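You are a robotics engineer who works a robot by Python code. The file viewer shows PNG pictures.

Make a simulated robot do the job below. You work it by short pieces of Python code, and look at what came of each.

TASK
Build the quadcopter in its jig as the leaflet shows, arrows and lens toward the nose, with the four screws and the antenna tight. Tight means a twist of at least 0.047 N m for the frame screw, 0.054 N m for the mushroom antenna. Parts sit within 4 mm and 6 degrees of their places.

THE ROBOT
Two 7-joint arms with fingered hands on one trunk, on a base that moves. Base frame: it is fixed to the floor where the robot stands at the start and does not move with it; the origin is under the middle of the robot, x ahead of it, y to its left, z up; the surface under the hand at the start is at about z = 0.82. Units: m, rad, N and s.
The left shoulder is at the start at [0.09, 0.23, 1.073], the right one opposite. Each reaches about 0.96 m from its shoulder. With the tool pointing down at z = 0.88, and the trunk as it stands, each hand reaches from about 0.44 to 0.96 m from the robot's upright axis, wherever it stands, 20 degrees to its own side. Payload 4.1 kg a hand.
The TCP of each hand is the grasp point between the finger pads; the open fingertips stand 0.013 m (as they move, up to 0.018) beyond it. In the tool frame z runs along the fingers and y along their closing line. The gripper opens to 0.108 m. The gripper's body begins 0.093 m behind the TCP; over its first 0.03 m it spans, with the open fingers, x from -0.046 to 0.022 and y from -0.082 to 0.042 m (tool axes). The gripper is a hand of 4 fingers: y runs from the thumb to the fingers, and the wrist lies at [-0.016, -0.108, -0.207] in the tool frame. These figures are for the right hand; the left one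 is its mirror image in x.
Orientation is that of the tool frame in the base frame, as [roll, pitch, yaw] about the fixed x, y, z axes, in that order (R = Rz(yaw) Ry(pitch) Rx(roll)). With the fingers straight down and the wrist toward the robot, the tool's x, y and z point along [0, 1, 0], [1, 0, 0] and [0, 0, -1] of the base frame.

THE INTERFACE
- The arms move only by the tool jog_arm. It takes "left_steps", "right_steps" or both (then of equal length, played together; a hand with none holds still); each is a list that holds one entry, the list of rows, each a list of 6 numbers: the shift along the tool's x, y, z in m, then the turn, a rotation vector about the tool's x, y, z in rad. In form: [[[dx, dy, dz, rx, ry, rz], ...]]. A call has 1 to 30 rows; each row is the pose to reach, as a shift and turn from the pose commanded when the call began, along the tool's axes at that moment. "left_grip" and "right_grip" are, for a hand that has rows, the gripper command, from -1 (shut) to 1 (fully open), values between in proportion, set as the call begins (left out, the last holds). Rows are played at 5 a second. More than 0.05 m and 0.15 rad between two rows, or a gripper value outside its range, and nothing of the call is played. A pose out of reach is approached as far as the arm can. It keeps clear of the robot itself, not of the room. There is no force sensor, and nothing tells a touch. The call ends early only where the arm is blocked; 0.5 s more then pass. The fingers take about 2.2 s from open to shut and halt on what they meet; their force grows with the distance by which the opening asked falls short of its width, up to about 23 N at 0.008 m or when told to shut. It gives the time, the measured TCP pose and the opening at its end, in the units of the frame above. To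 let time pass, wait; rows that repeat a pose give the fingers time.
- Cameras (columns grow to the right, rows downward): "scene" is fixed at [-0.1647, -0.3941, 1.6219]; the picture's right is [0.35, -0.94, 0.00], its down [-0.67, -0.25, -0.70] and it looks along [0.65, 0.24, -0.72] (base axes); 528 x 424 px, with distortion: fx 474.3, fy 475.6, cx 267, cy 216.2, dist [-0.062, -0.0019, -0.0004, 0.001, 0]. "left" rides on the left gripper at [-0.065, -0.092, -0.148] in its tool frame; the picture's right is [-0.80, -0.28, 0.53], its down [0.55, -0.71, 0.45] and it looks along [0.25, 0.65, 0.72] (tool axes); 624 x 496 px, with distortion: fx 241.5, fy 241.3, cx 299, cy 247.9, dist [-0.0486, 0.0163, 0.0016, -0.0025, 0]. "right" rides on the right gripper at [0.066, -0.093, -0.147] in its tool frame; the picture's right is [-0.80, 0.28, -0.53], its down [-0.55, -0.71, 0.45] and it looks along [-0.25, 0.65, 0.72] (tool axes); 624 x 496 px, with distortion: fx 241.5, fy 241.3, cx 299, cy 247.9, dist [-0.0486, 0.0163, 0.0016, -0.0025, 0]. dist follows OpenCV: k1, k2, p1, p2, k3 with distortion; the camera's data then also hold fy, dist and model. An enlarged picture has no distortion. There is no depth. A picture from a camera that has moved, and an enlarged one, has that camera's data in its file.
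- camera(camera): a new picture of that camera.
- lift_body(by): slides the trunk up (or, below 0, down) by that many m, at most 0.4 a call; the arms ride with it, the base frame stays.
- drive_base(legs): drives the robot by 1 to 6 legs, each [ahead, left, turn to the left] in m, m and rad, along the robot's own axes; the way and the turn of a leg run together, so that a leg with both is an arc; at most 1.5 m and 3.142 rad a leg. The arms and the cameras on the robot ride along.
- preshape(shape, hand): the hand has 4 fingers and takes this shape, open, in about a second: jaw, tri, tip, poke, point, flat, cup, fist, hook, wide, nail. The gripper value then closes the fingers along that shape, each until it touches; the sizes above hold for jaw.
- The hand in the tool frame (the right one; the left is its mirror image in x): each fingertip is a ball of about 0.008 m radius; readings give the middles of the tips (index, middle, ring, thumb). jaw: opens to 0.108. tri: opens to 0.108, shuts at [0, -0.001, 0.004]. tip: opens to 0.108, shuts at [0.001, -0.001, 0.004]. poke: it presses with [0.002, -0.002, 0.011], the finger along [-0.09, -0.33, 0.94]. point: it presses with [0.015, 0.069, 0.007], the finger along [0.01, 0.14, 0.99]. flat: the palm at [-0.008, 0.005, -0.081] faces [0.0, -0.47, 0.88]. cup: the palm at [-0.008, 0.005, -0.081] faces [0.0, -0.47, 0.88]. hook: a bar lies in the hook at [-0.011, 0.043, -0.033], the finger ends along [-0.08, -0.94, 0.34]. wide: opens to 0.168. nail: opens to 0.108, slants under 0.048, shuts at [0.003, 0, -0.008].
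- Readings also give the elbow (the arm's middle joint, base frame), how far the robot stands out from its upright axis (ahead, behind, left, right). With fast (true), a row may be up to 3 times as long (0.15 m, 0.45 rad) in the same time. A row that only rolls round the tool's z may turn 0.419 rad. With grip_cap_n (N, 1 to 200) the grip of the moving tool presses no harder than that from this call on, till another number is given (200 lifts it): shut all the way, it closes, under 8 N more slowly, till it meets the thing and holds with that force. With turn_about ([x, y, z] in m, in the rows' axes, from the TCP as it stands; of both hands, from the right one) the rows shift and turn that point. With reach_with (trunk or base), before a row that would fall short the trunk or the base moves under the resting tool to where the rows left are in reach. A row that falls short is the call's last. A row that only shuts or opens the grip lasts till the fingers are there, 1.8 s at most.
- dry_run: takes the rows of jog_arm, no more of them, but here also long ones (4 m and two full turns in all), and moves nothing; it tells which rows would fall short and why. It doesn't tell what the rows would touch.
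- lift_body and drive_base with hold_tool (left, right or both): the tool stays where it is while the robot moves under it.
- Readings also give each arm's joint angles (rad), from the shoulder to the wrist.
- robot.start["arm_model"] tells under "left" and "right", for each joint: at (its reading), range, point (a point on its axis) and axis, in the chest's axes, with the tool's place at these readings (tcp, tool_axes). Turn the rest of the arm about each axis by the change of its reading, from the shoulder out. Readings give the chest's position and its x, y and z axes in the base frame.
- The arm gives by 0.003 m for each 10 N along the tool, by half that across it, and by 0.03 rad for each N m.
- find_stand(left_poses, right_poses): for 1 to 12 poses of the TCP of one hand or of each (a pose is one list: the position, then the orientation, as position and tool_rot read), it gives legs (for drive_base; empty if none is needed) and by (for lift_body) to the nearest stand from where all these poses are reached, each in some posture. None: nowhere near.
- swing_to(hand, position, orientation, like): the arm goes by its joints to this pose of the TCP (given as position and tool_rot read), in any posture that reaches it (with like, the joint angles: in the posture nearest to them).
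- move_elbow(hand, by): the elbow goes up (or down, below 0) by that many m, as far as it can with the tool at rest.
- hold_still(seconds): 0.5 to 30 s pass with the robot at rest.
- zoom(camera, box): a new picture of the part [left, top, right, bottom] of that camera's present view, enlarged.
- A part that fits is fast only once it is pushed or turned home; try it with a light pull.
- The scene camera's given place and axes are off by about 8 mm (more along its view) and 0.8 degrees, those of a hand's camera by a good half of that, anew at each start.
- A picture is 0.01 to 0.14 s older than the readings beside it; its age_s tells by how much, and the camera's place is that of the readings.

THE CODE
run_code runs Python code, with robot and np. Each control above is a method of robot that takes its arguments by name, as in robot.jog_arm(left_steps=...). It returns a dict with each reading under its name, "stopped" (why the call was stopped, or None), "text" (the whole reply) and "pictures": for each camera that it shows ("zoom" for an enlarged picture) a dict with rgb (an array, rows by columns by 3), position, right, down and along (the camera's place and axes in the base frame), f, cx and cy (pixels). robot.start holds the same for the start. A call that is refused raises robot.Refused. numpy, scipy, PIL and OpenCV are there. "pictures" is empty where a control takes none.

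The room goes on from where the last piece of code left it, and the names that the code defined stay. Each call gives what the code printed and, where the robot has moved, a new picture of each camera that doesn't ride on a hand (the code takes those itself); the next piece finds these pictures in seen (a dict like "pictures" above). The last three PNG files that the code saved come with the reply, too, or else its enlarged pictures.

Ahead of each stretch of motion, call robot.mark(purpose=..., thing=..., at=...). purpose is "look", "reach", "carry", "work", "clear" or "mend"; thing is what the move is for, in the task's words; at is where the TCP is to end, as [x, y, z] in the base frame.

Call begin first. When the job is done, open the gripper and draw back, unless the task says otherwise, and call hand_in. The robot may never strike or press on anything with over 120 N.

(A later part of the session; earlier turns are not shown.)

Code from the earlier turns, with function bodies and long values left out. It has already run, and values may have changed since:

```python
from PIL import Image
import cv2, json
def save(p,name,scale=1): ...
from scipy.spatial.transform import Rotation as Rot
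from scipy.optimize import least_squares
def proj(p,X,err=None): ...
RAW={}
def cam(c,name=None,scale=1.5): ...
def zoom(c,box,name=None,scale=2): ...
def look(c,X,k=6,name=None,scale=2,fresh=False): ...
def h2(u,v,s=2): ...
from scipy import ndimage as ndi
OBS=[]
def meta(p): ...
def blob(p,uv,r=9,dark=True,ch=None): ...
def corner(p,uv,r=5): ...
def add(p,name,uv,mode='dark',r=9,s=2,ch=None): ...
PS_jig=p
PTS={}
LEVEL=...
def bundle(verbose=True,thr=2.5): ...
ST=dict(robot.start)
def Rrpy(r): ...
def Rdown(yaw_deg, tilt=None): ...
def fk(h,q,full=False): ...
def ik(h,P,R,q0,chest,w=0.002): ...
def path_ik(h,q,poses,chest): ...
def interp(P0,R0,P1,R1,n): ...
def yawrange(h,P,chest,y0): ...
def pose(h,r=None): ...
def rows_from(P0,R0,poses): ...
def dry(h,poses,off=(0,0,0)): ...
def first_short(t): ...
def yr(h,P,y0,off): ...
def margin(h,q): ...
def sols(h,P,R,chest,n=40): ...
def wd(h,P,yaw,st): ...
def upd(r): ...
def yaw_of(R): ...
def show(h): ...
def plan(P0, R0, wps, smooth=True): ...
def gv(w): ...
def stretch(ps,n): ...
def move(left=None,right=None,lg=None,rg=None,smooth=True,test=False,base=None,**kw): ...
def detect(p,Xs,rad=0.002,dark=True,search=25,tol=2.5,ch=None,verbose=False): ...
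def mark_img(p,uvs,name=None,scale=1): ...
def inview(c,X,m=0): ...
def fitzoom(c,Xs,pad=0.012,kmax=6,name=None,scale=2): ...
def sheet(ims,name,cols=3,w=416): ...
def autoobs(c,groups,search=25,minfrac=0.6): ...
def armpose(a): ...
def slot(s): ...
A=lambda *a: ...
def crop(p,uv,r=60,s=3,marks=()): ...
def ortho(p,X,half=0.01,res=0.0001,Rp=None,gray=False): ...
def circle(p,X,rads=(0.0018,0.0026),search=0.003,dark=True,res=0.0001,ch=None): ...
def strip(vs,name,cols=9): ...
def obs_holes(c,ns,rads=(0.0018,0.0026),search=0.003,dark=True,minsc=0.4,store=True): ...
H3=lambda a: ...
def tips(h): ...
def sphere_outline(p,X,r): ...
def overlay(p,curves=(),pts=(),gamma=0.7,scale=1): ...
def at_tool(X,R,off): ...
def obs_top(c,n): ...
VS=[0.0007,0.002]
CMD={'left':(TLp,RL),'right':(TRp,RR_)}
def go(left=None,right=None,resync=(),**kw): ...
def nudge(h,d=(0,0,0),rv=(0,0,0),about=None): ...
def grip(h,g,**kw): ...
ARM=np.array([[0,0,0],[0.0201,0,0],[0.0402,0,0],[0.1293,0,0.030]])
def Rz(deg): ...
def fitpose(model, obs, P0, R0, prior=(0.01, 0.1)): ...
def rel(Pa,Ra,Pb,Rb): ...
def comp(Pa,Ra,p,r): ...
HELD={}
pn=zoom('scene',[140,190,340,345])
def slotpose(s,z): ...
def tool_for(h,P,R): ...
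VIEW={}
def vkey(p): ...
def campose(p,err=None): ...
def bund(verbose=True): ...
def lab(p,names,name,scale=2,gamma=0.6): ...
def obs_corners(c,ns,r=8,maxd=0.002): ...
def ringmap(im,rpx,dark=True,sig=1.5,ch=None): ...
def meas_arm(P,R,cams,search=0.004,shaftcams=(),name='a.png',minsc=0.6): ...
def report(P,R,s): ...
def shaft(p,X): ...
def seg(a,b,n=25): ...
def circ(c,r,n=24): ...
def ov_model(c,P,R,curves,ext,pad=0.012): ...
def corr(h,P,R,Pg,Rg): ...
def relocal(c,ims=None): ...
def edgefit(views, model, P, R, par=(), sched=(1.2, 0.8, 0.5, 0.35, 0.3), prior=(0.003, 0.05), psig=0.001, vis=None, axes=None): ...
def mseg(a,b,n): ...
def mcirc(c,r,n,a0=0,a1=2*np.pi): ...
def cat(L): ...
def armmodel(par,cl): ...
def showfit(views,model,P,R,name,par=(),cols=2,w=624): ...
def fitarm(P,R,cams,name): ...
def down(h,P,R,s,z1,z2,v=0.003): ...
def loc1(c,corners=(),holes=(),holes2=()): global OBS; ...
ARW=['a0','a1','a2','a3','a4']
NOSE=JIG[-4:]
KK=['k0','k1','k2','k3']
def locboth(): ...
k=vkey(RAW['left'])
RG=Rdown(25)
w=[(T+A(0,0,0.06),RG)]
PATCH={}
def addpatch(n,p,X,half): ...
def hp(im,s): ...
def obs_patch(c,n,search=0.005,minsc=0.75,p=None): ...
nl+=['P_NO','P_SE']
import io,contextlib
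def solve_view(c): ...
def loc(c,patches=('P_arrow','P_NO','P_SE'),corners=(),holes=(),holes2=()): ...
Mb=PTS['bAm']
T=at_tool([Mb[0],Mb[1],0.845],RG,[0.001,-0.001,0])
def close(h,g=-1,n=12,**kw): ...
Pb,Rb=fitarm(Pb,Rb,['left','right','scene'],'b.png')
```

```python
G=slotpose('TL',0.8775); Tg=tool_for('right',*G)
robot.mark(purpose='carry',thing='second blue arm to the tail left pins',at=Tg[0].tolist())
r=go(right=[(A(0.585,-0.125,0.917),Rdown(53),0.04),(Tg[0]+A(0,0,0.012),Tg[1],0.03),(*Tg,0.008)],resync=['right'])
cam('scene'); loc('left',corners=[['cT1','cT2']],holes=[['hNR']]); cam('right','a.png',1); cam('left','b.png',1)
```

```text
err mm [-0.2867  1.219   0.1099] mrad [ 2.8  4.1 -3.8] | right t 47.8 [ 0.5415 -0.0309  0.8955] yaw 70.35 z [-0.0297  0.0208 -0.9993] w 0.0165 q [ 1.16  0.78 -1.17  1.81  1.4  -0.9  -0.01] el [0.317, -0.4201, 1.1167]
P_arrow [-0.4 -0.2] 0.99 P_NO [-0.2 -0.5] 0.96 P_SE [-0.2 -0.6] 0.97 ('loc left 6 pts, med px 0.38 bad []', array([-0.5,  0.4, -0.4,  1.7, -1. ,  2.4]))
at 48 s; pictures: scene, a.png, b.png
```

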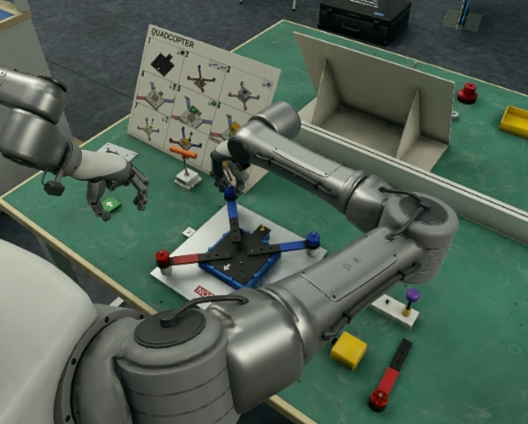

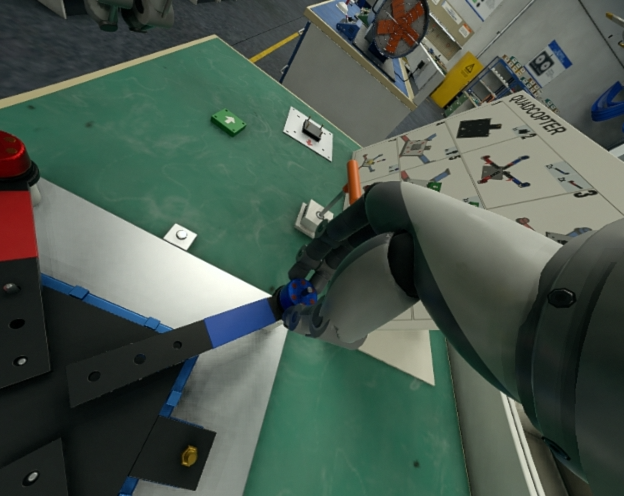

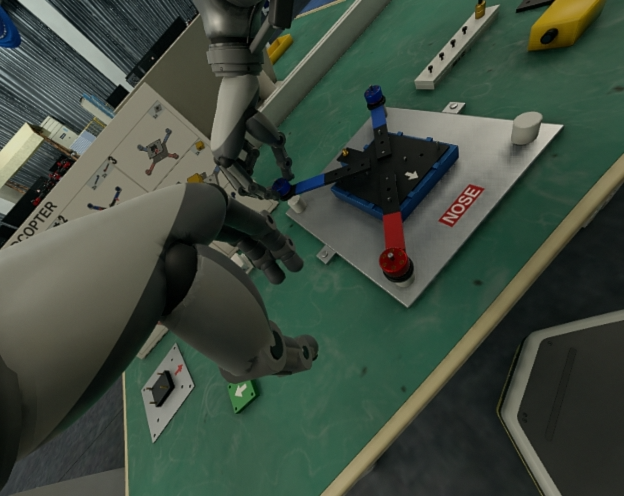

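```python
TOPH=['p0','p1','p2','p3','q1','q2','q3']
vs=obs_holes('right',TOPH,(0.002,0.0028),0.005,minsc=0.8)+obs_holes('right',['g0','g1','g2','g3'],(0.0015,0.0021),0.005,minsc=0.8); print(solve_view('right')); vs+=obs_corners('right',['cT1','cT2'])
for n in('sNL','sTR','tNL'):
    p=look('right',PTS[n],6); d=circle(p,PTS[n],(0.0008,0.0012),0.002,False); vs.append(d['vis']); print(n,(d['X']-PTS[n])*1000,d['score'])
    if d['score']>0.8: OBS.append((meta(p),d['uv'],n))
vs+=obs_holes('left',TOPH,(0.002,0.0028),0.004,minsc=0.8)+obs_holes('left',['g0','g1','g2','g3'],(0.0015,0.0021),0.004,minsc=0.8)
strip(vs,'c.png',11); bund()
Pb,Rb=meas_arm(*comp(*pose('right'),*HELD['right']),[('scene',[0,1,2]),('left',[0,1,2])],0.004,name='a.png',minsc=0.75)
Pb,Rb=fitarm(Pb,Rb,['left','right','scene'],'b.png'); report(Pb,Rb,'TL')
```

```text
right p0 [1.26 0.14] 2.1 0.83 | right p1 [1.34 0.27] 2.2 0.85 | right p2 [1.26 0.25] 2.3 0.8 | right p3 [ 1.41 -0.  ] 2.2 0.81 | right q1 [1.25 0.21] 2.5 0.99 | right q2 [1.25 0.17] 2.5 0.97 | right q3 [1.35 0.12] 2.6 0.98 | 
right g0 [1.33 0.27] 1.8 0.95 | right g1 [1.33 0.38] 1.8 0.94 | right g2 [1.42 0.35] 1.8 0.95 | right g3 [1.43 0.26] 1.8 0.97 | 
('loc right 11 pts, med px 0.18 bad []', array([-0.7,  0.3, -1. ,  0.6, -0.9, -0.3]))
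cT1 0.3 True | cT2 0.2 True | 
sNL [-0.267  -0.1733  0.    ] 0.6912503070628846
sTR [ 0.0137 -0.0826  0.    ] 0.7014477440210112
tNL [-0.8654 -0.1097  0.    ] 0.6355740143231621
left p0 [3.9  1.24] 2.3 0.56 | left p1 [4.   0.66] 2.2 0.86 | left p2 [3.19 0.91] 2.3 0.76 | left p3 [3.72 1.58] 2.3 0.79 | left q1 [3.91 0.84] 2.5 0.96 | left q2 [3.36 0.94] 2.6 0.97 | left q3 [3.76 1.47] 2.6 0.98 | 
left g0 [2.35 0.79] 1.9 0.96 | left g1 [ 1.22 -3.81] 1.6 0.37 | left g2 [2.1  0.79] 1.9 0.92 | left g3 [2.25 0.91] 1.9 0.93 | 
rms px 0.4108741616623992 n 338
scene [-10.3717  -3.5465   9.9029  -3.4961   0.3232   8.2911] sd [1.2 1.9 2.  0.6 1.  1. ]
left [ 1.9695 -2.66    3.5212  2.1427  7.2003 -2.1783] sd [1.4 1.2 1.8 1.1 1.  1.2]
right [-2.9637  0.0263 -6.7384  3.3561  0.7907 -3.3113] sd [1.4 1.2 1.8 1.  1.  1.1]
outliers []
view noise rms [0.4151 0.5783 0.6221 0.8191 1.1049 0.8188] pt sd [0.5813 0.5765 2.5135]
scene 0 [-1.2  1.8] 0.96 | scene 1 [-1.1  1.5] 0.95 | scene 2 [-0.9  1.1] 0.95 | left 0 [-1.   2.1] 0.92 | left 1 [-0.9  1.6] 0.91 | left 2 [-0.7  1.2] 0.9 | 
res mm [0.04 0.09 0.12 0.16 0.08 0.09]
hole0 [ 0.428  -0.0921  0.8777] yaw/pitch/roll deg [27.89  0.09  0.25]
 fit: [('left', 274, 0.09), ('right', 239, 0.17), ('scene', 246, 0.11)] P [ 0.4281 -0.0923  0.8775] ypr [28.06 -0.   -0.49] 
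TL hole-pin mm (along,across): inner [ 0.21  3.21 15.78] outer [0.28 2.41 8.56]
at 48 s; pictures: c.png, a.png, b.png
```

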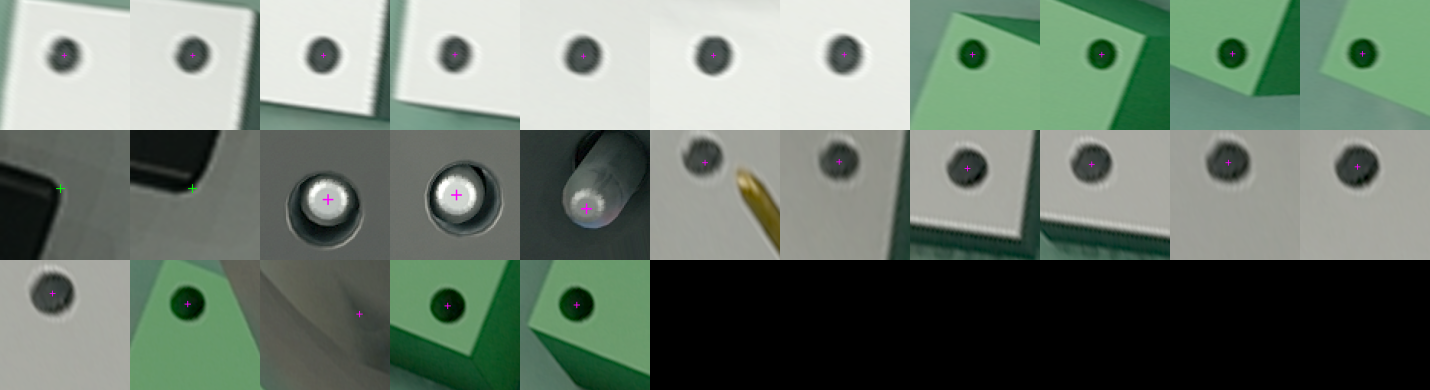

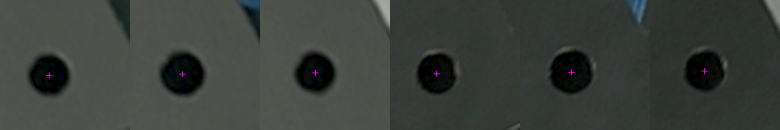

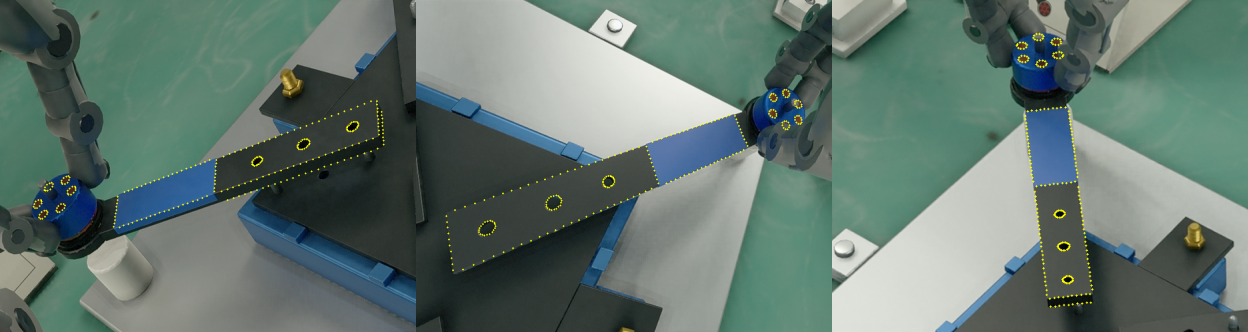

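```python
def corr_yaw(h,P,R,Pg,Rg):
    a=np.degrees(np.arctan2(Rg[1,0],Rg[0,0])-np.arctan2(R[1,0],R[0,0])); Q=Rz((a+180)%360-180); Pc,Rc=CMD[h]; return Pg+Q@(Pc-P),Q@Rc
def marm(s,z,cams=('left','right','scene'),ids=[0,1,2]):
    P,R=meas_arm(*slotpose(s,z),[(c,ids) for c in cams if c!='right'],0.004,name='a.png',minsc=0.75)
    P,R=fitarm(P,R,cams,'a.png'); report(P,R,s); return P,R
def locR():
    loc('right',patches=(),corners=[['cT1','cT2']],holes=[TOPH])
r=go(right=[(*corr_yaw('right',Pb,Rb,*slotpose('TL',0.876)),0.004)])
cam('scene'); loc('left',corners=[['cT1','cT2']],holes=[['hNR'],TOPH]); locR()
Pb,Rb=marm('TL',0.876)
```

```text
err mm [-0.1378  1.3429  0.4828] mrad [ 1.4  3.5 -6.2] | right t 48.5 [ 0.5417 -0.0313  0.8944] yaw 71.44 z [-0.0295  0.019  -0.9994] w 0.0165 q [ 1.16  0.78 -1.16  1.8   1.42 -0.91 -0.04] el [0.3167, -0.419, 1.1139]
P_arrow [-0.4 -0.3] 0.99 P_NO [-0.1 -0.4] 0.96 P_SE [-0.2 -0.5] 0.97 ('loc left 12 pts, med px 0.32 bad []', array([-0.1,  1. ,  0. ,  1.9, -0.5, -1. ]))
("loc right 8 pts, med px 0.19 bad ['cT1']", array([ 0.3, -0.8,  0.1, -0.9, -0.4,  0.6]))
left 0 [ 2.7 -2.8] 0.2 | left 1 [ 2.5 -3.2] 0.39 | left 2 [ 2.2 -3. ] 0.9 | scene 0 [ 2.6 -3.2] 0.51 | scene 1 [ 2.4 -3.1] 0.93 | scene 2 [ 1.9 -2.5] 0.94 | 
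res mm [0.1  0.   0.11]
hole0 [ 0.4319 -0.0992  0.8765] yaw/pitch/roll deg [31.43  0.07  0.  ]
 fit: [('left', 274, 0.11), ('right', 217, 0.17), ('scene', 271, 0.09)] P [ 0.432  -0.0992  0.8766] ypr [31.66  0.23  0.57] 
TL hole-pin mm (along,across): inner [ 0.18 -4.75 14.92] outer [ 0.23 -3.03  7.55]
at 49 s; pictures: scene, a.png
```

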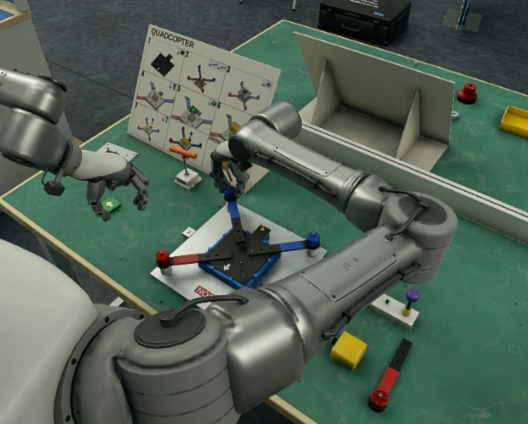

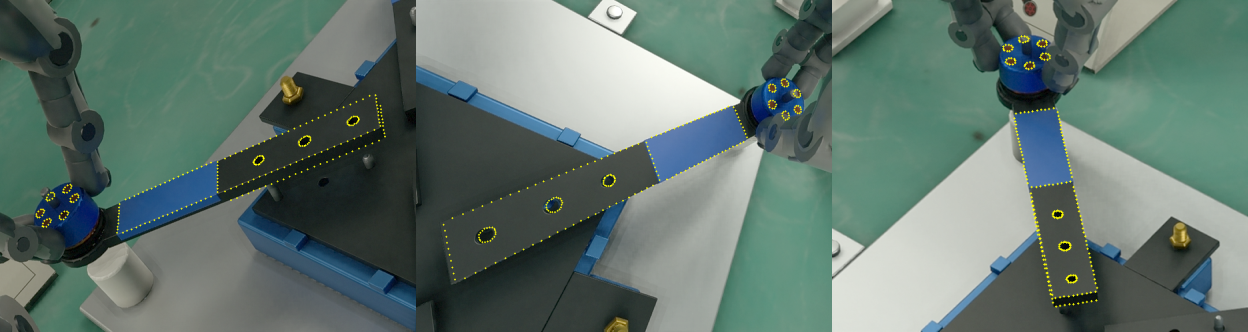

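```python
print(ST['right_fingertips']); print('in hand before',HELD['right'][0],np.round(Rot.from_matrix(HELD['right'][1]).as_euler('ZYX',degrees=True),2))
def inhand(h,P,R):
    HELD[h]=rel(*pose(h),P,R); print('in hand',HELD[h][0],np.round(Rot.from_matrix(HELD[h][1]).as_euler('ZYX',degrees=True),2),ST[h+'_fingertips'])
inhand('right',Pb,Rb)
r=go(right=[(*corr_yaw('right',Pb,Rb,*slotpose('TL',0.876)),0.002,0.012)])
cam('scene'); loc('left',corners=[['cT1','cT2']],holes=[['hNR'],TOPH]); locR()
Pb,Rb=marm('TL',0.876); inhand('right',Pb,Rb)
```

```text
[[0.0103, 0.0151, 0.0047], [-0.0091, 0.0158, 0.0039], [-0.0274, -0.0049, -0.0716], [-0.0007, -0.0187, 0.0024]]
in hand before [ 0.0841 -0.0974  0.0196] [131.24   0.78 178.38]
in hand [ 0.0818 -0.0995  0.0197] [129.79   0.64 178.76] [[0.0103, 0.0151, 0.0047], [-0.0091, 0.0158, 0.0039], [-0.0274, -0.0049, -0.0716], [-0.0007, -0.0187, 0.0024]]
 err mm [-0.5911  2.0301  0.1984] mrad [-2.2  4.9 -2.8] | right t 50.2 [ 0.5414 -0.0312  0.8935] yaw 69.27 z [-0.0302  0.0163 -0.9994] w 0.016 q [ 1.15  0.78 -1.17  1.82  1.37 -0.9   0.02] el [0.3203, -0.42, 1.1176]
P_arrow [-0.4 -0.3] 0.99 P_NO [-0.2 -0.4] 0.96 P_SE [-0.3 -0.5] 0.97 ('loc left 12 pts, med px 0.36 bad []', array([-0.1,  1. ,  0.1,  1.8, -0.6, -1. ]))
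('loc right 8 pts, med px 0.11 bad []', array([ 0.2,  0.4, -0. ,  0.4, -1.9, -2.7]))
left 0 [ 0.3 -1. ] 0.92 | left 1 [ 0.1 -0.8] 0.92 | left 2 [-0.1 -0.7] 0.92 | scene 0 [ 0.1 -1. ] 0.95 | scene 1 [-0.2 -1. ] 0.95 | scene 2 [-0.5 -1. ] 0.95 | 
res mm [0.13 0.09 0.12 0.05 0.1  0.2 ]
hole0 [ 0.4297 -0.0962  0.876 ] yaw/pitch/roll deg [29.63  0.39  0.  ]
 fit: [('left', 272, 0.11), ('right', 233, 0.14), ('scene', 270, 0.11)] P [ 0.4296 -0.0963  0.876 ] ypr [29.76  0.3   0.47] 
TL hole-pin mm (along,across): inner [-0.44 -1.01 14.28] outer [-0.36 -0.61  6.85]
in hand [ 0.0809 -0.1005  0.0198] [129.51   0.74 178.8 ] [[0.0103, 0.0151, 0.0047], [-0.0091, 0.0158, 0.0039], [-0.0274, -0.0049, -0.0716], [-0.0007, -0.0187, 0.0024]]
at 50 s; pictures: scene, a.png
```

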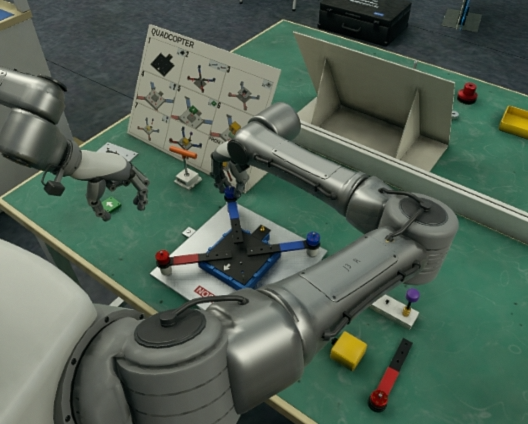

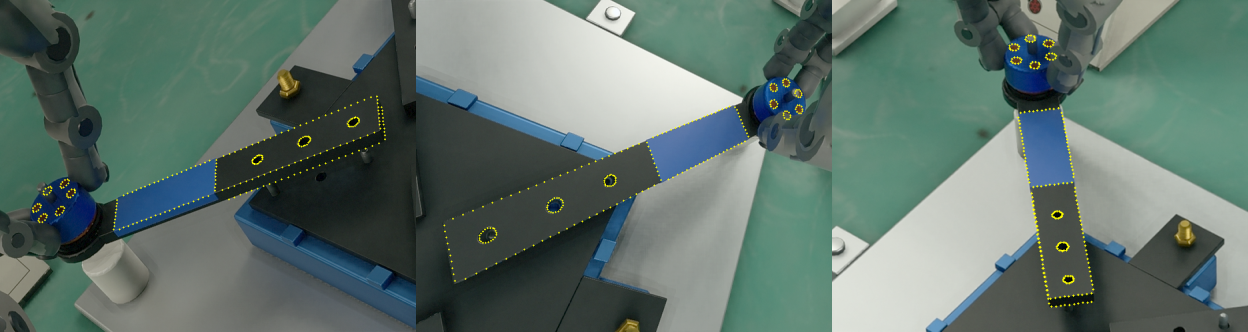

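```python
a=corr_yaw('right',Pb,Rb,*slotpose('TL',0.876)); 
r=go(right=[a,(a[0]-A(0,0,0.0065),a[1],0.003)])
cam('scene'); loc('left',corners=[['cT1','cT2']],holes=[['hNR'],TOPH]); locR()
Pb,Rb=marm('TL',0.870,ids=[0,1]); inhand('right',Pb,Rb)
Image.fromarray(overlay(fitzoom('right',[PTS['tTL'],PTS['sTL']],0.012),gamma=0.5)).save('b.png')
```

```text
err mm [ 0.6289 -0.0924  0.5724] mrad [-1.8  5.8  2.4] | right t 51.9 [ 0.543  -0.0332  0.8874] yaw 69.10 z [-0.0311  0.0168 -0.9994] w 0.0158 q [ 1.14  0.78 -1.18  1.81  1.36 -0.9   0.02] el [0.3175, -0.4194, 1.1105]
P_arrow [-0.5 -0.3] 0.99 P_NO [-0.2 -0.4] 0.96 P_SE [-0.2 -0.5] 0.97 ('loc left 12 pts, med px 0.32 bad []', array([-0.2,  1. ,  0.1,  1.8, -0.4, -1.1]))
('loc right 6 pts, med px 0.22 bad []', array([-0.3,  0.5, -0.1, -1.6,  0.1,  0.7]))
left 0 [-1.3  1.2] 0.93 | left 1 [-1.6  1.1] 0.92 | scene 0 [-1.5 -1. ] 0.95 | scene 1 [-1.7 -1.1] 0.94 | 
res mm [0.11 0.09 0.06 0.14]
hole0 [ 0.4294 -0.0955  0.8683] yaw/pitch/roll deg [29.06  0.45 -0.  ]
 fit: [('left', 268, 0.1), ('right', 190, 0.21), ('scene', 271, 0.1)] P [ 0.4293 -0.0955  0.8684] ypr [29.21  0.39  0.66] 
TL hole-pin mm (along,across): inner [-0.37 -0.15  6.66] outer [-0.29 -0.15 -0.83]
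in hand [ 0.0833 -0.0989  0.0215] [129.89   0.69 178.95] [[0.0103, 0.0151, 0.0047], [-0.0091, 0.0158, 0.0039], [-0.0274, -0.0049, -0.0716], [-0.0007, -0.0187, 0.0024]]
at 52 s; pictures: scene, a.png, b.png
```

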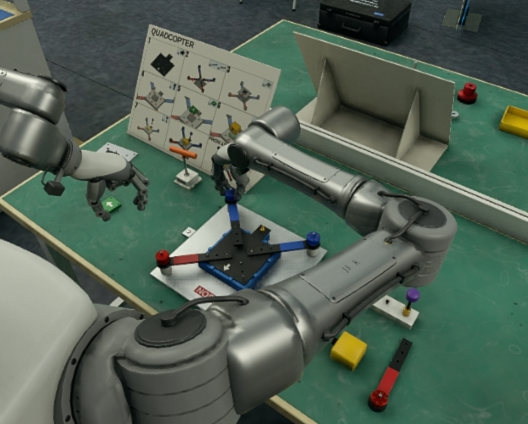

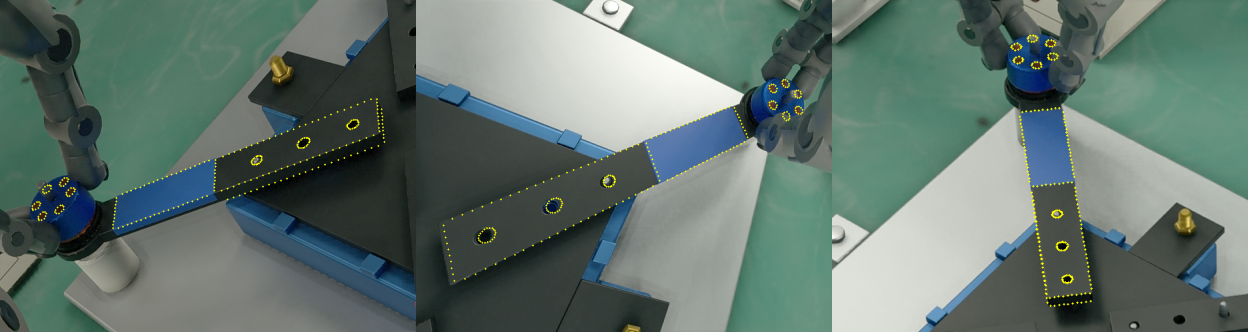

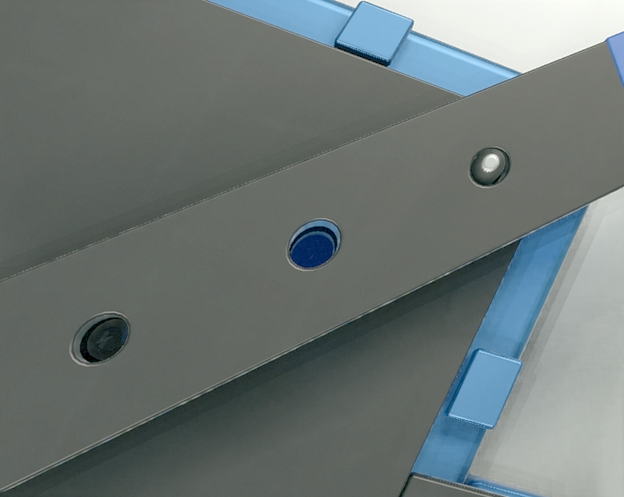

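```python
r=go(right=[(*nudge('right',(0.0002,0.0002,-0.0068)),0.003)])
cam('scene'); loc('left',corners=[['cT1','cT2']],holes=[['hNR'],TOPH]); locR()
Pb,Rb=fitarm(*slotpose('TL',0.862),['left','scene'],'a.png'); report(Pb,Rb,'TL')
if abs(Pb[2]-0.862)<0.001:
    robot.mark(purpose='clear',thing='second blue arm',at=[0.53,-0.045,0.95])
    r=grip('right',gv(0.052))
    r=go(right=[(*nudge('right',(0,0,0.035)),0.02),(A(0.53,-0.045,0.95),Rdown(60))])
    cam('scene'); p=look('scene',[0.41,-0.107,0.87],3,'b.png')
```

```text
err mm [1.2289 0.2076 0.5724] mrad [-1.8  5.8  2.4] | right t 53.4 [ 0.5438 -0.0327  0.8806] yaw 69.10 z [-0.0311  0.0168 -0.9994] w 0.0159 q [ 1.13  0.78 -1.18  1.8   1.35 -0.89  0.01] el [0.3182, -0.4202, 1.1074]
P_arrow [-0.5 -0.4] 0.99 P_NO [-0.2 -0.5] 0.96 P_SE [-0.2 -0.6] 0.97 ('loc left 13 pts, med px 0.29 bad []', array([-0.2,  1.1,  0. ,  1.9, -0.4, -1.1]))
('loc right 6 pts, med px 0.14 bad []', array([-0.1, -0.1, -0.3,  0.1,  0.3,  0.4]))
 fit: [('left', 273, 0.09), ('scene', 268, 0.13)] P [ 0.4295 -0.0949  0.8629] ypr [29.03  0.51  0.52] 
TL hole-pin mm (along,across): inner [0.17 0.28 1.22] outer [ 0.25  0.16 -6.35]
right t 55.0 [ 0.5416 -0.033   0.8795] yaw 69.10 z [-0.0314  0.0158 -0.9994] w 0.0521 q [ 1.13  0.78 -1.18  1.8   1.35 -0.89  0.01] el [0.3182, -0.4202, 1.1074]
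[[0.009, 0.0335, 0.0043], [-0.0093, 0.0329, 0.0037], [-0.0268, -0.0077, -0.0601], [-0.0034, -0.0335, 0.002]]
 err mm [0.9 2.5 0. ] mrad [-2.5  4.9  1. ] | right t 56.7 [ 0.5309 -0.0425  0.95  ] yaw 60.06 z [-0.0049 -0.0025 -1.    ] w 0.0522 q [ 1.19  0.86 -1.13  1.97  1.24 -0.99  0.32] el [0.3095, -0.442, 1.1403]
at 57 s; pictures: scene, a.png, b.png
```

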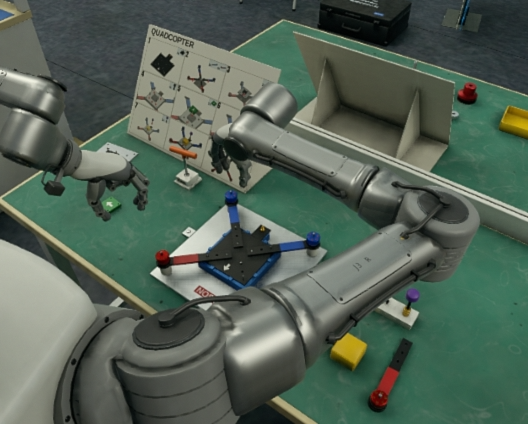

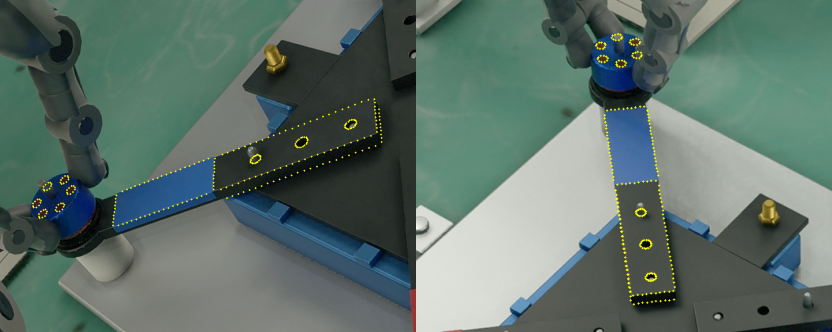

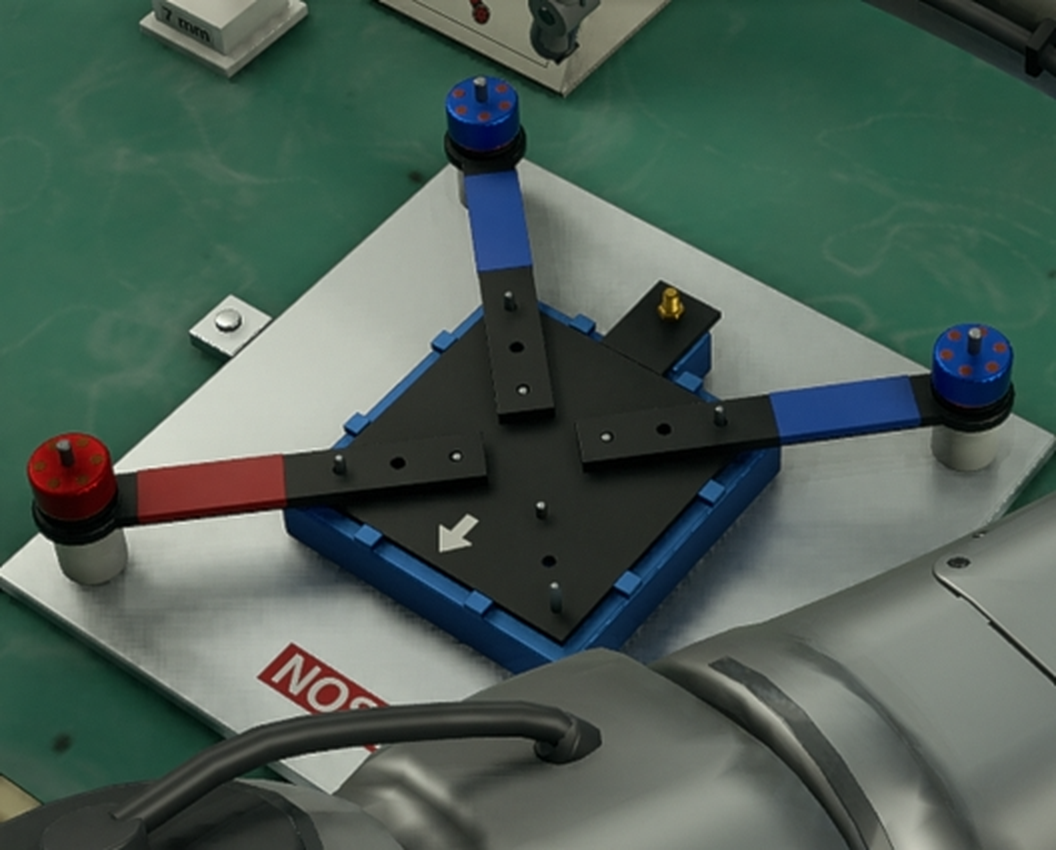

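```python
def emu(poses,c1,dth,dz=0):
    c0=A(*ST['robot x, y, heading'][:2],0); Q=Rz(-dth)
    return [(c0+Q@(np.array(P)-A(c1[0],c1[1],dz)),Q@R) for P,R in poses]
Mr=armpose('rB')[0]; print(Mr,armpose('rB')[1])
seqR=[(A(Mr[0],Mr[1],0.95),Rdown(-25)),(A(Mr[0],Mr[1],0.845),Rdown(-25)),(A(Mr[0],Mr[1],0.92),Rdown(-25)),(A(0.24,-0.31,0.92),Rdown(-4)),(A(0.27,-0.185,0.91),Rdown(17)),(A(0.27,-0.185,0.878),Rdown(17))]
seqL=[(A(0.55,0.3,0.96),Rdown(40)),(A(0.61,0.36,0.90),Rdown(82)),(A(0.61,0.36,0.835),Rdown(82)),(A(0.58,0.34,0.9),Rdown(70)),(A(0.42,0.1,0.93),Rdown(10)),(A(0.407,-0.108,0.92),Rdown(-16)),(A(0.407,-0.108,0.875),Rdown(-16))]
for c1,dth in [((-0.21,0.03),-20),((-0.22,0.0),-15),((-0.24,0.03),-15)]:
    print(c1,dth,'R',dry('right',emu(seqR,c1,dth)),'| L',dry('left',emu(seqL,c1,dth)))
```

```text
[ 0.2058 -0.4406  0.8282] 167.35787222393083
(-0.21, 0.03) -20 R every row is in reach | L every row is in reach
(-0.22, 0.0) -15 R every row is in reach | L every row is in reach
(-0.24, 0.03) -15 R every row is in reach | L every row is in reach
at 57 s; pictures: scene
```

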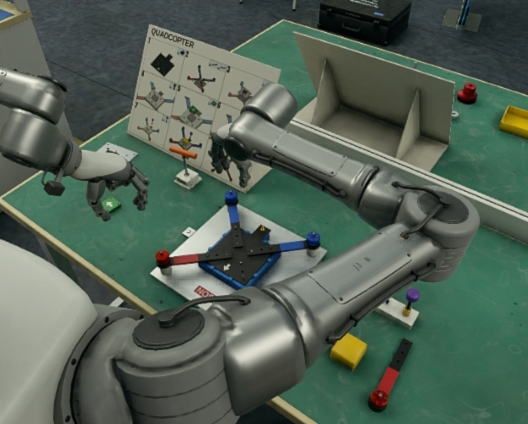

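```python
RG=Rdown(-25); T=at_tool([Mr[0]+0.001,Mr[1],0.845],RG,[0.001,-0.001,0])
robot.mark(purpose='reach',thing='second red arm',at=T.tolist())
r=upd(robot.drive_base(legs=[[-0.112,0.012,-0.349]],hold_tool='left')); print(ST['robot x, y, heading'],ST['chest position']); show('left'); show('right')
CMD['left']=pose('left'); CMD['right']=pose('right')
w=[(T+A(0,0,0.10),RG),(T+A(0,0,0.06),RG,0.02)]
_=go(right=w+[(T,RG)],test=True)
```

```text
[-0.2061, 0.0311, -0.346] [-0.2002, 0.0293, 1.1825]
left t 60.2 [0.353  0.1116 0.962 ] yaw -35.51 z [ 0.0018 -0.0037 -1.    ] w 0.0515 q [ 1.54  1.56 -1.63  2.26 -2.03  0.81 -2.14] el [0.2152, 0.4918, 1.3023]
right t 60.2 [ 0.3722 -0.2236  0.9487] yaw 40.06 z [-0.0061  0.0001 -1.    ] w 0.0522 q [ 1.19  0.86 -1.13  1.97  1.24 -0.99  0.32] el [0.0283, -0.5253, 1.1386]
15 rows: ['every row is in reach']
at 60 s; pictures: scene
```

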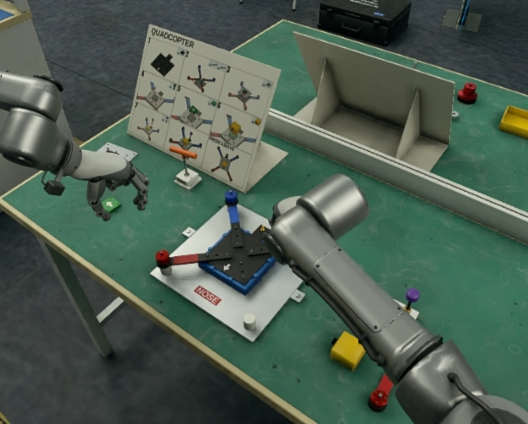

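```python
r=go(right=w)
cam('scene'); loc('left',corners=[['cT1','cT2'],KK],holes=[['hNR'],TOPH]); cam('right','a.png',1)
vs=obs_holes('right',H3('rB'),search=0.005,minsc=0.8)+obs_holes('scene',H3('rB'),minsc=0.8); strip(vs,'b.png'); bund()
Pq,Rq=fitarm(PTS['rB0'],Rz(armpose('rB')[1]),['right','scene'],'c.png'); Mr=Pq+Rq@ARM[3]; print(Mr)
```

```text
err mm [-0.0637 -2.2354  2.6   ] mrad [ 2.1 -0.3  6.5] | right t 63.1 [ 0.2072 -0.4442  0.9076] yaw -24.63 z [ 0.0003  0.0021 -1.    ] w 0.0522 q [ 0.7   1.35 -1.    2.38  0.6  -1.26  1.41] el [-0.1836, -0.5996, 1.1353]
P_arrow [-0.5 -0.3] 0.99 P_NO [-0.2 -0.4] 0.97 P_SE [-0.2 -0.5] 0.96 ('loc left 16 pts, med px 0.42 bad []', array([-0.3,  0.9,  0. ,  1.6, -0.2, -0.9]))
right rB0 [-0.74  0.89] 2.3 0.95 | right rB1 [-0.6   0.92] 2.6 0.95 | right rB2 [-0.42  0.84] 2.3 0.95 | 
scene rB0 [-1.19  2.08] 2.1 0.2 | scene rB1 [ 1.94 -2.28] 2.4 0.22 | scene rB2 [ 3.   -0.69] 2.5 0.16 | 
rms px 0.40874134491321373 n 408
scene [-10.5407  -3.3032  10.104   -3.1837   0.4111   8.4519] sd [0.9 1.8 1.8 0.6 0.8 0.8]
left [ 1.8142 -2.4305  3.5898  2.6264  7.2641 -2.6366] sd [1.4 1.2 1.8 1.  0.9 1. ]
right [-3.0766 -0.0357 -6.8371  3.4507  1.1183 -3.343 ] sd [1.3 1.2 1.8 0.9 0.9 0.9]
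outliers []
view noise rms [0.3753 0.5294 0.5342 0.8453 1.0225 0.8376] pt sd [0.4566 0.4537 2.4929]
 fit: [('right', 265, 0.06), ('scene', 28, 0.34)] P [ 0.3341 -0.4697  0.8266] ypr [167.42   0.14   0.3 ] 
[ 0.2079 -0.4414  0.8563]
at 63 s; pictures: scene, a.png, b.png, c.png
```

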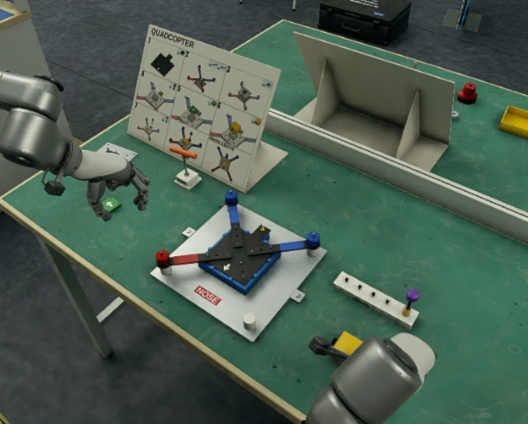

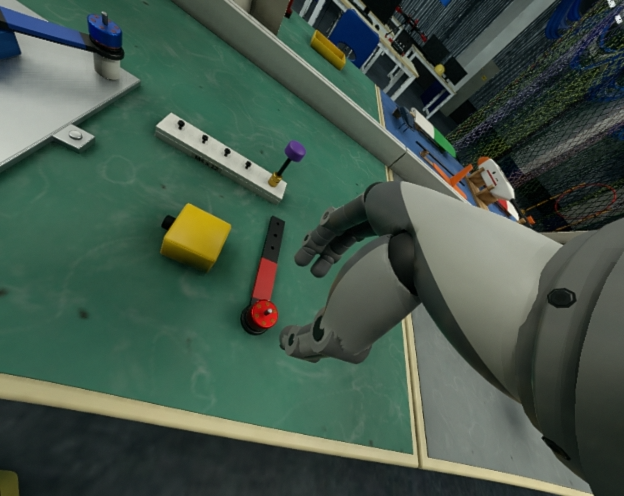

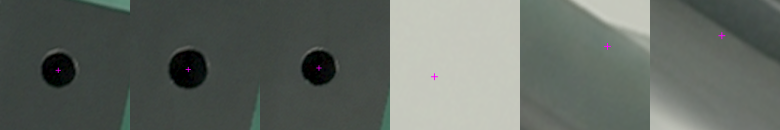

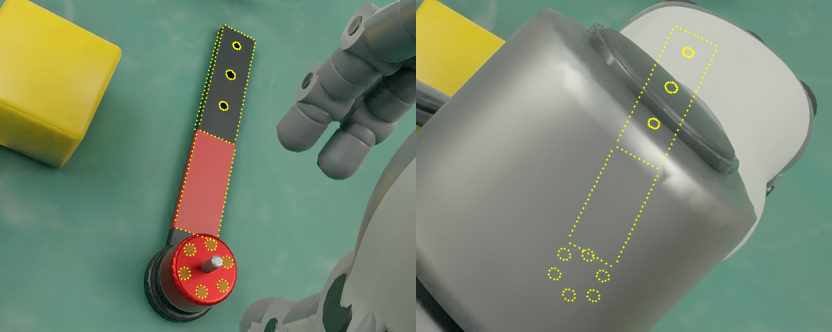

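```python
obs_corners('right',KK); print(solve_view('right'))
RK_R=fitzoom('right',[PTS[k] for k in KK]+[PTS['k2']+A(0,0,0.07)],0.006); RK_R2=fitzoom('right',[PTS['k0'],PTS['k1'],PTS['k0']*0.3+PTS['k3']*0.7],0.004); POD_R=look('right',[0.27,-0.375,0.84],5)
RK_S=fitzoom('scene',[PTS[k] for k in KK]+[PTS['k2']+A(0,0,0.07)],0.006); RK_L=fitzoom('left',[PTS[k] for k in KK],0.02); POD_L=look('left',[0.27,-0.375,0.84],6)
T=at_tool([Mr[0],Mr[1],0.8445],RG,[0.001,-0.001,0])
r=go(right=[(T,RG,0.015)],resync=['right']); cam('right'); p=fitzoom('right',tips('right')[[0,1,3]],0.025,name='a.png',scale=1)
```

```text
k0 0.9 True | k1 0.9 True | k2 0.7 True | k3 0.6 True | 
('loc right 7 pts, med px 0.23 bad []', array([ 0.5,  0. , -1.3,  0.6,  1. ,  0.9]))
 err mm [-0.6531 -0.986  -2.3   ] mrad [ 0.2  2.8 -2.5] | right t 64.8 [ 0.2077 -0.4437  0.8422] yaw -25.14 z [-0.0028  0.0002 -1.    ] w 0.0522 q [ 0.6   1.26 -1.06  2.28  0.44 -1.21  1.44] el [-0.1873, -0.5946, 1.0953]
at 65 s; pictures: scene, a.png
```

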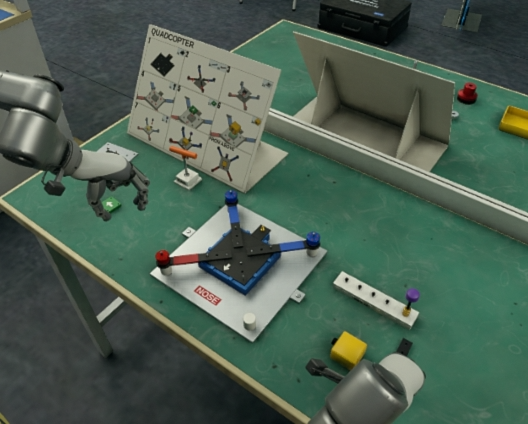

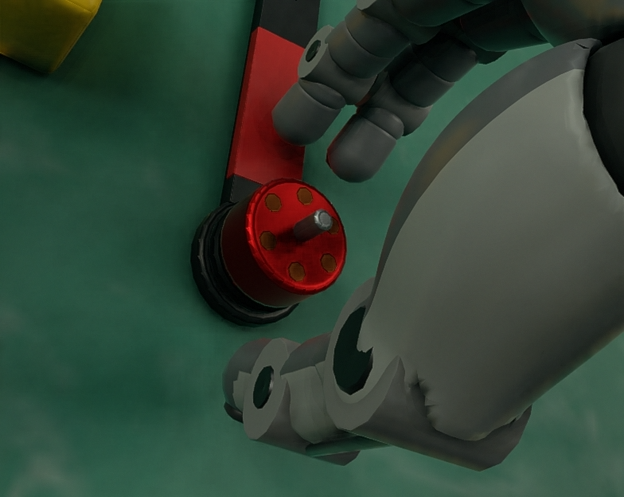

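```python
t=nudge('right',(0.0005,0.0015,0.0025)); r=go(right=[t]*8,rg=-1); print(ST['right_fingertips'])
Tg=at_tool([*slot('NR')[0][:2],0.898],Rdown(17),[0.001,-0.001,0])
robot.mark(purpose='carry',thing='second red arm to the nose right pins',at=Tg.tolist())
r=go(right=[(*nudge('right',(0,0,0.03)),0.015),(*nudge('right',(0,0.01,0.07)),0.025),(Tg+A(0,0,0.018),Rdown(17),0.035),(Tg+A(0,0,0.003),Rdown(17),0.008)])
cam('scene'); loc('left',corners=[['cT1','cT2'],KK],holes=[['hNR'],TOPH]); loc('right',corners=[['cT1','cT2']]); save(RAW['right'],'c.png')
Pb,Rb=meas_arm(*slotpose('NR',0.884),[('left',[0,1,2]),('right',[0,1,2])],0.009,name='a.png',minsc=0.75,shaftcams=['right'])
Pb,Rb=fitarm(Pb,Rb,['left','right','scene'],'b.png'); report(Pb,Rb,'NR'); inhand('right',Pb,Rb)
```

```text
err mm [-1.4531 -0.986  -2.    ] mrad [ 0.2  2.8 -4.5] | right t 68.3 [ 0.2074 -0.4422  0.845 ] yaw -25.26 z [-0.0028  0.0002 -1.    ] w 0.0175 q [ 0.61  1.26 -1.06  2.29  0.44 -1.22  1.44] el [-0.1847, -0.5935, 1.0928]
[[0.0098, 0.0157, 0.0037], [-0.0086, 0.0133, 0.0043], [-0.0273, -0.0045, -0.0709], [-0.0009, -0.0202, 0.003]]
 err mm [ 1.0338 -0.652  -2.6   ] mrad [-6.8  1.7 -1.5] | right t 72.8 [ 0.2727 -0.1853  0.8984] yaw 16.91 z [-0.0017 -0.0068 -1.    ] w 0.0175 q [ 0.98  0.83 -1.22  2.33  0.62 -1.29  1.07] el [0.0, -0.5244, 1.0652]
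P_arrow [-0.2 -0.6] 0.99 P_NO [-0.2 -0.3] 0.97 P_SE [-0.2 -0.6] 0.96 ('loc left 16 pts, med px 0.30 bad []', array([-0.1,  0.2,  0.8,  0.3,  0.4,  0.4]))
P_arrow [-0.1  0.8] 0.98 P_NO [-0.  1.] 0.96 P_SE [-0.   0.8] 0.96 ('loc right 3 pts, med px 0.46 bad []', array([ 0. ,  0.3,  0.1, -0.5,  2. , -1.1]))
left 0 [-5.2  7.5] 0.42 | left 1 [-4.2  7.2] 0.96 | left 2 [-3.2  6.2] 0.97 | right 0 [-8.  3.] 0.93 | right 1 [-6.5  2.8] 0.94 | right 2 [-5.1  2.5] 0.97 | 
res mm [0.14 0.06 0.02 0.06 0.1  0.01]
hole0 [ 0.3819 -0.1168  0.8796] yaw/pitch/roll deg [-149.09   -1.61    0.67]
 fit: [('left', 261, 0.09), ('right', 253, 0.07), ('scene', 29, 0.39)] P [ 0.3819 -0.1167  0.8797] ypr [-149.02   -1.68   -0.35] 
NR hole-pin mm (along,across): inner [ 0.06 -4.53 17.95] outer [ 0.16 -3.18 11.84]
in hand [0.034  0.1245 0.0181] [-104.08    1.39  179.37] [[0.0098, 0.0157, 0.0037], [-0.0086, 0.0133, 0.0043], [-0.0273, -0.0045, -0.0709], [-0.0005, -0.0189, 0.0032]]
at 73 s; pictures: scene, c.png, a.png, b.png
```

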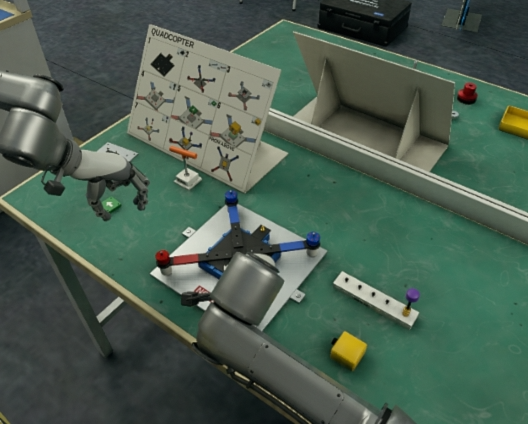

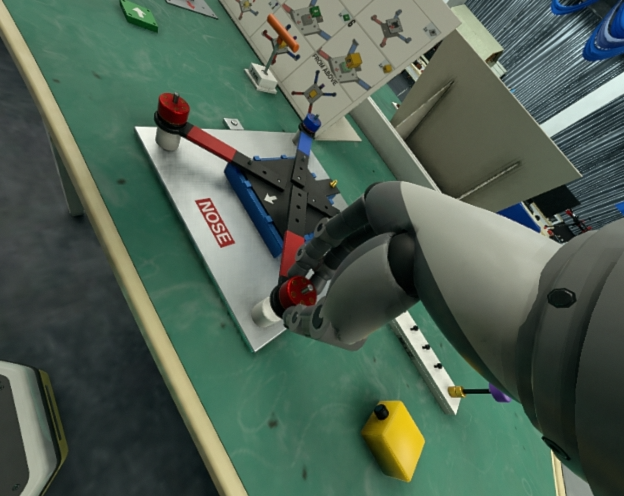

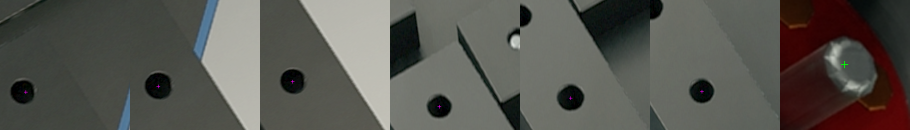

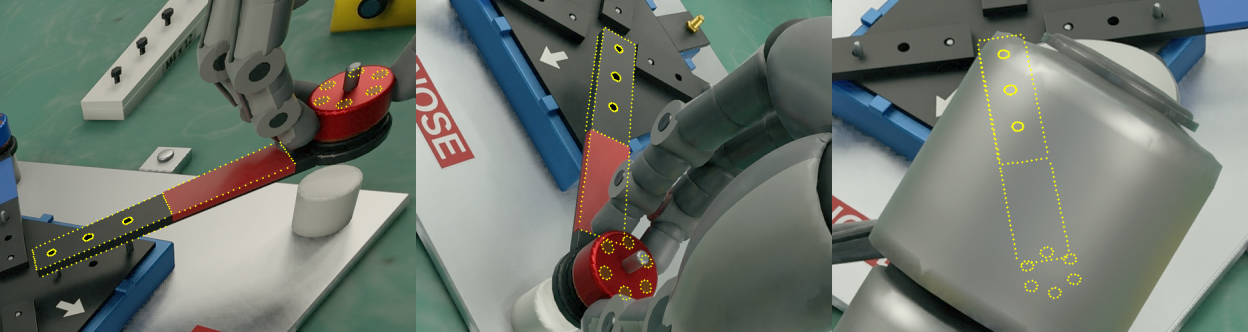

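```python
def locNR():
    loc('left',corners=[['cT1','cT2'],KK],holes=[TOPH]); loc('right',corners=[ARW,NOSE],holes=[['g0','g1','g2','g3']][:0])
r=go(right=[(*corr('right',Pb,Rb,*slotpose('NR',0.876)),0.003,0.02)])
locNR()
def marm2(s,z,ids=[0,1,2]):
    P,R=meas_arm(*slotpose(s,z),[('left',ids),('right',ids)],0.004,name='a.png',minsc=0.75)
    P,R=fitarm(P,R,['left','right'],'a.png'); report(P,R,s); inhand('right',P,R); return P,R
Pb,Rb=marm2('NR',0.876)
```

```text
err mm [ 0.5115 -2.3894 -3.5169] mrad [-0.7 -2.  -5.3] | right t 74.3 [ 0.2718 -0.1875  0.89  ] yaw 14.85 z [ 0.0305  0.0081 -0.9995] w 0.017 q [ 0.94  0.82 -1.23  2.34  0.54 -1.29  1.1 ] el [-0.0092, -0.5244, 1.0514]
P_arrow [-0.1 -0.7] 0.98 P_NO [-0.1 -0.4] 0.97 P_SE [-0.2 -0.7] 0.97 ('loc left 13 pts, med px 0.24 bad []', array([0. , 0.2, 1. , 0. , 0.4, 0.5]))
P_arrow [-1.5  0.4] 0.98 P_NO [-1.1  0.6] 0.97 P_SE [-1.   0.4] 0.96 ('loc right 12 pts, med px 0.64 bad []', array([ 0. , -0.1,  0. ,  0.6,  4.4, -1.3]))
left 0 [-0.5 -0.4] 0.95 | left 1 [-0.5 -0.2] 0.96 | left 2 [-0.4  0. ] 0.97 | right 0 [-0.7 -1.3] 0.97 | right 1 [-0.7 -1.2] 0.97 | right 2 [-0.7 -1. ] 0.97 | 
res mm [0.21 0.13 0.11 0.17 0.17 0.17]
hole0 [ 0.3843 -0.1217  0.8753] yaw/pitch/roll deg [-151.21    0.14   -0.  ]
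 fit: [('left', 258, 0.09), ('right', 247, 0.07)] P [ 0.3844 -0.1216  0.8754] ypr [-151.13    0.27   -0.08] 
NR hole-pin mm (along,across): inner [ 0.29  0.97 13.7 ] outer [0.43 0.84 6.22]
in hand [0.0349 0.1252 0.0185] [-104.02    1.48  179.48] [[0.0098, 0.0157, 0.0037], [-0.0101, 0.0141, 0.0038], [-0.0273, -0.0045, -0.0709], [-0.0005, -0.0189, 0.0032]]
at 74 s; pictures: scene, a.png
```

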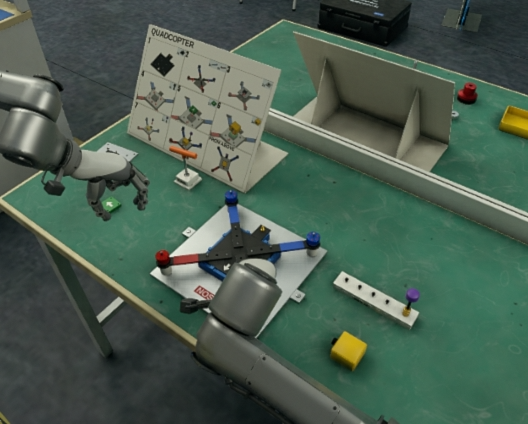

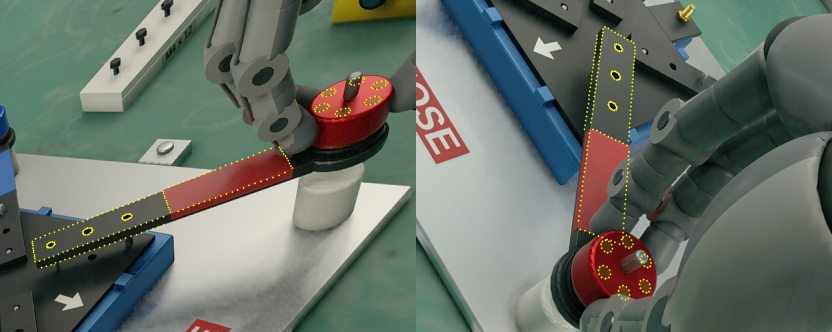

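```python
a=corr_yaw('right',Pb,Rb,*slotpose('NR',0.8757))
r=go(right=[a,a,(a[0]-A(0,0,0.006),a[1],0.003)])
locNR(); Pb,Rb=marm2('NR',0.870,[0,1])
sheet([overlay(fitzoom(c,[PTS['tNR'],PTS['sNR']],0.012),gamma=0.5) for c in('left','right')],'b.png',2,624)
```

```text
err mm [ 1.2882 -0.112  -2.8762] mrad [-0.7 -2.  -9.9] | right t 76.0 [ 0.2727 -0.1847  0.8849] yaw 14.85 z [ 0.0305  0.0081 -0.9995] w 0.0169 q [ 0.93  0.82 -1.23  2.33  0.53 -1.28  1.09] el [-0.0117, -0.5221, 1.047]
P_arrow [-0.2 -0.6] 0.99 P_NO [-0.2 -0.4] 0.97 P_SE [-0.2 -0.6] 0.97 ('loc left 14 pts, med px 0.22 bad []', array([0.2, 0.1, 0.9, 0.1, 0.1, 0.5]))
P_arrow [-0.9  1.2] 0.98 P_NO [-0.3  1.3] 0.97 P_SE [-0.3  1.2] 0.96 ('loc right 12 pts, med px 0.53 bad []', array([ 0.4,  0.6, -1.1, -0.5,  4.4, -2.2]))
left 0 [ 0.4 -0.3] 0.95 | left 1 [ 0.4 -0.1] 0.96 | right 0 [ 0.8 -0.5] 0.97 | right 1 [ 0.7 -0.4] 0.97 | 
res mm [0.2  0.13 0.17 0.19]
hole0 [ 0.3848 -0.1209  0.87  ] yaw/pitch/roll deg [-151.27    0.03   -0.  ]
 fit: [('left', 255, 0.11), ('right', 248, 0.08)] P [ 0.385  -0.1208  0.8699] ypr [-151.08    0.18   -0.77] 
NR hole-pin mm (along,across): inner [-0.6   0.57  8.17] outer [-0.46  0.47  0.76]
in hand [0.033  0.1243 0.0189] [-104.08    1.58  178.79] [[0.0098, 0.0157, 0.0037], [-0.0101, 0.0141, 0.0038], [-0.0273, -0.0045, -0.0709], [-0.0005, -0.0189, 0.0032]]
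at 76 s; pictures: scene, a.png, b.png
```

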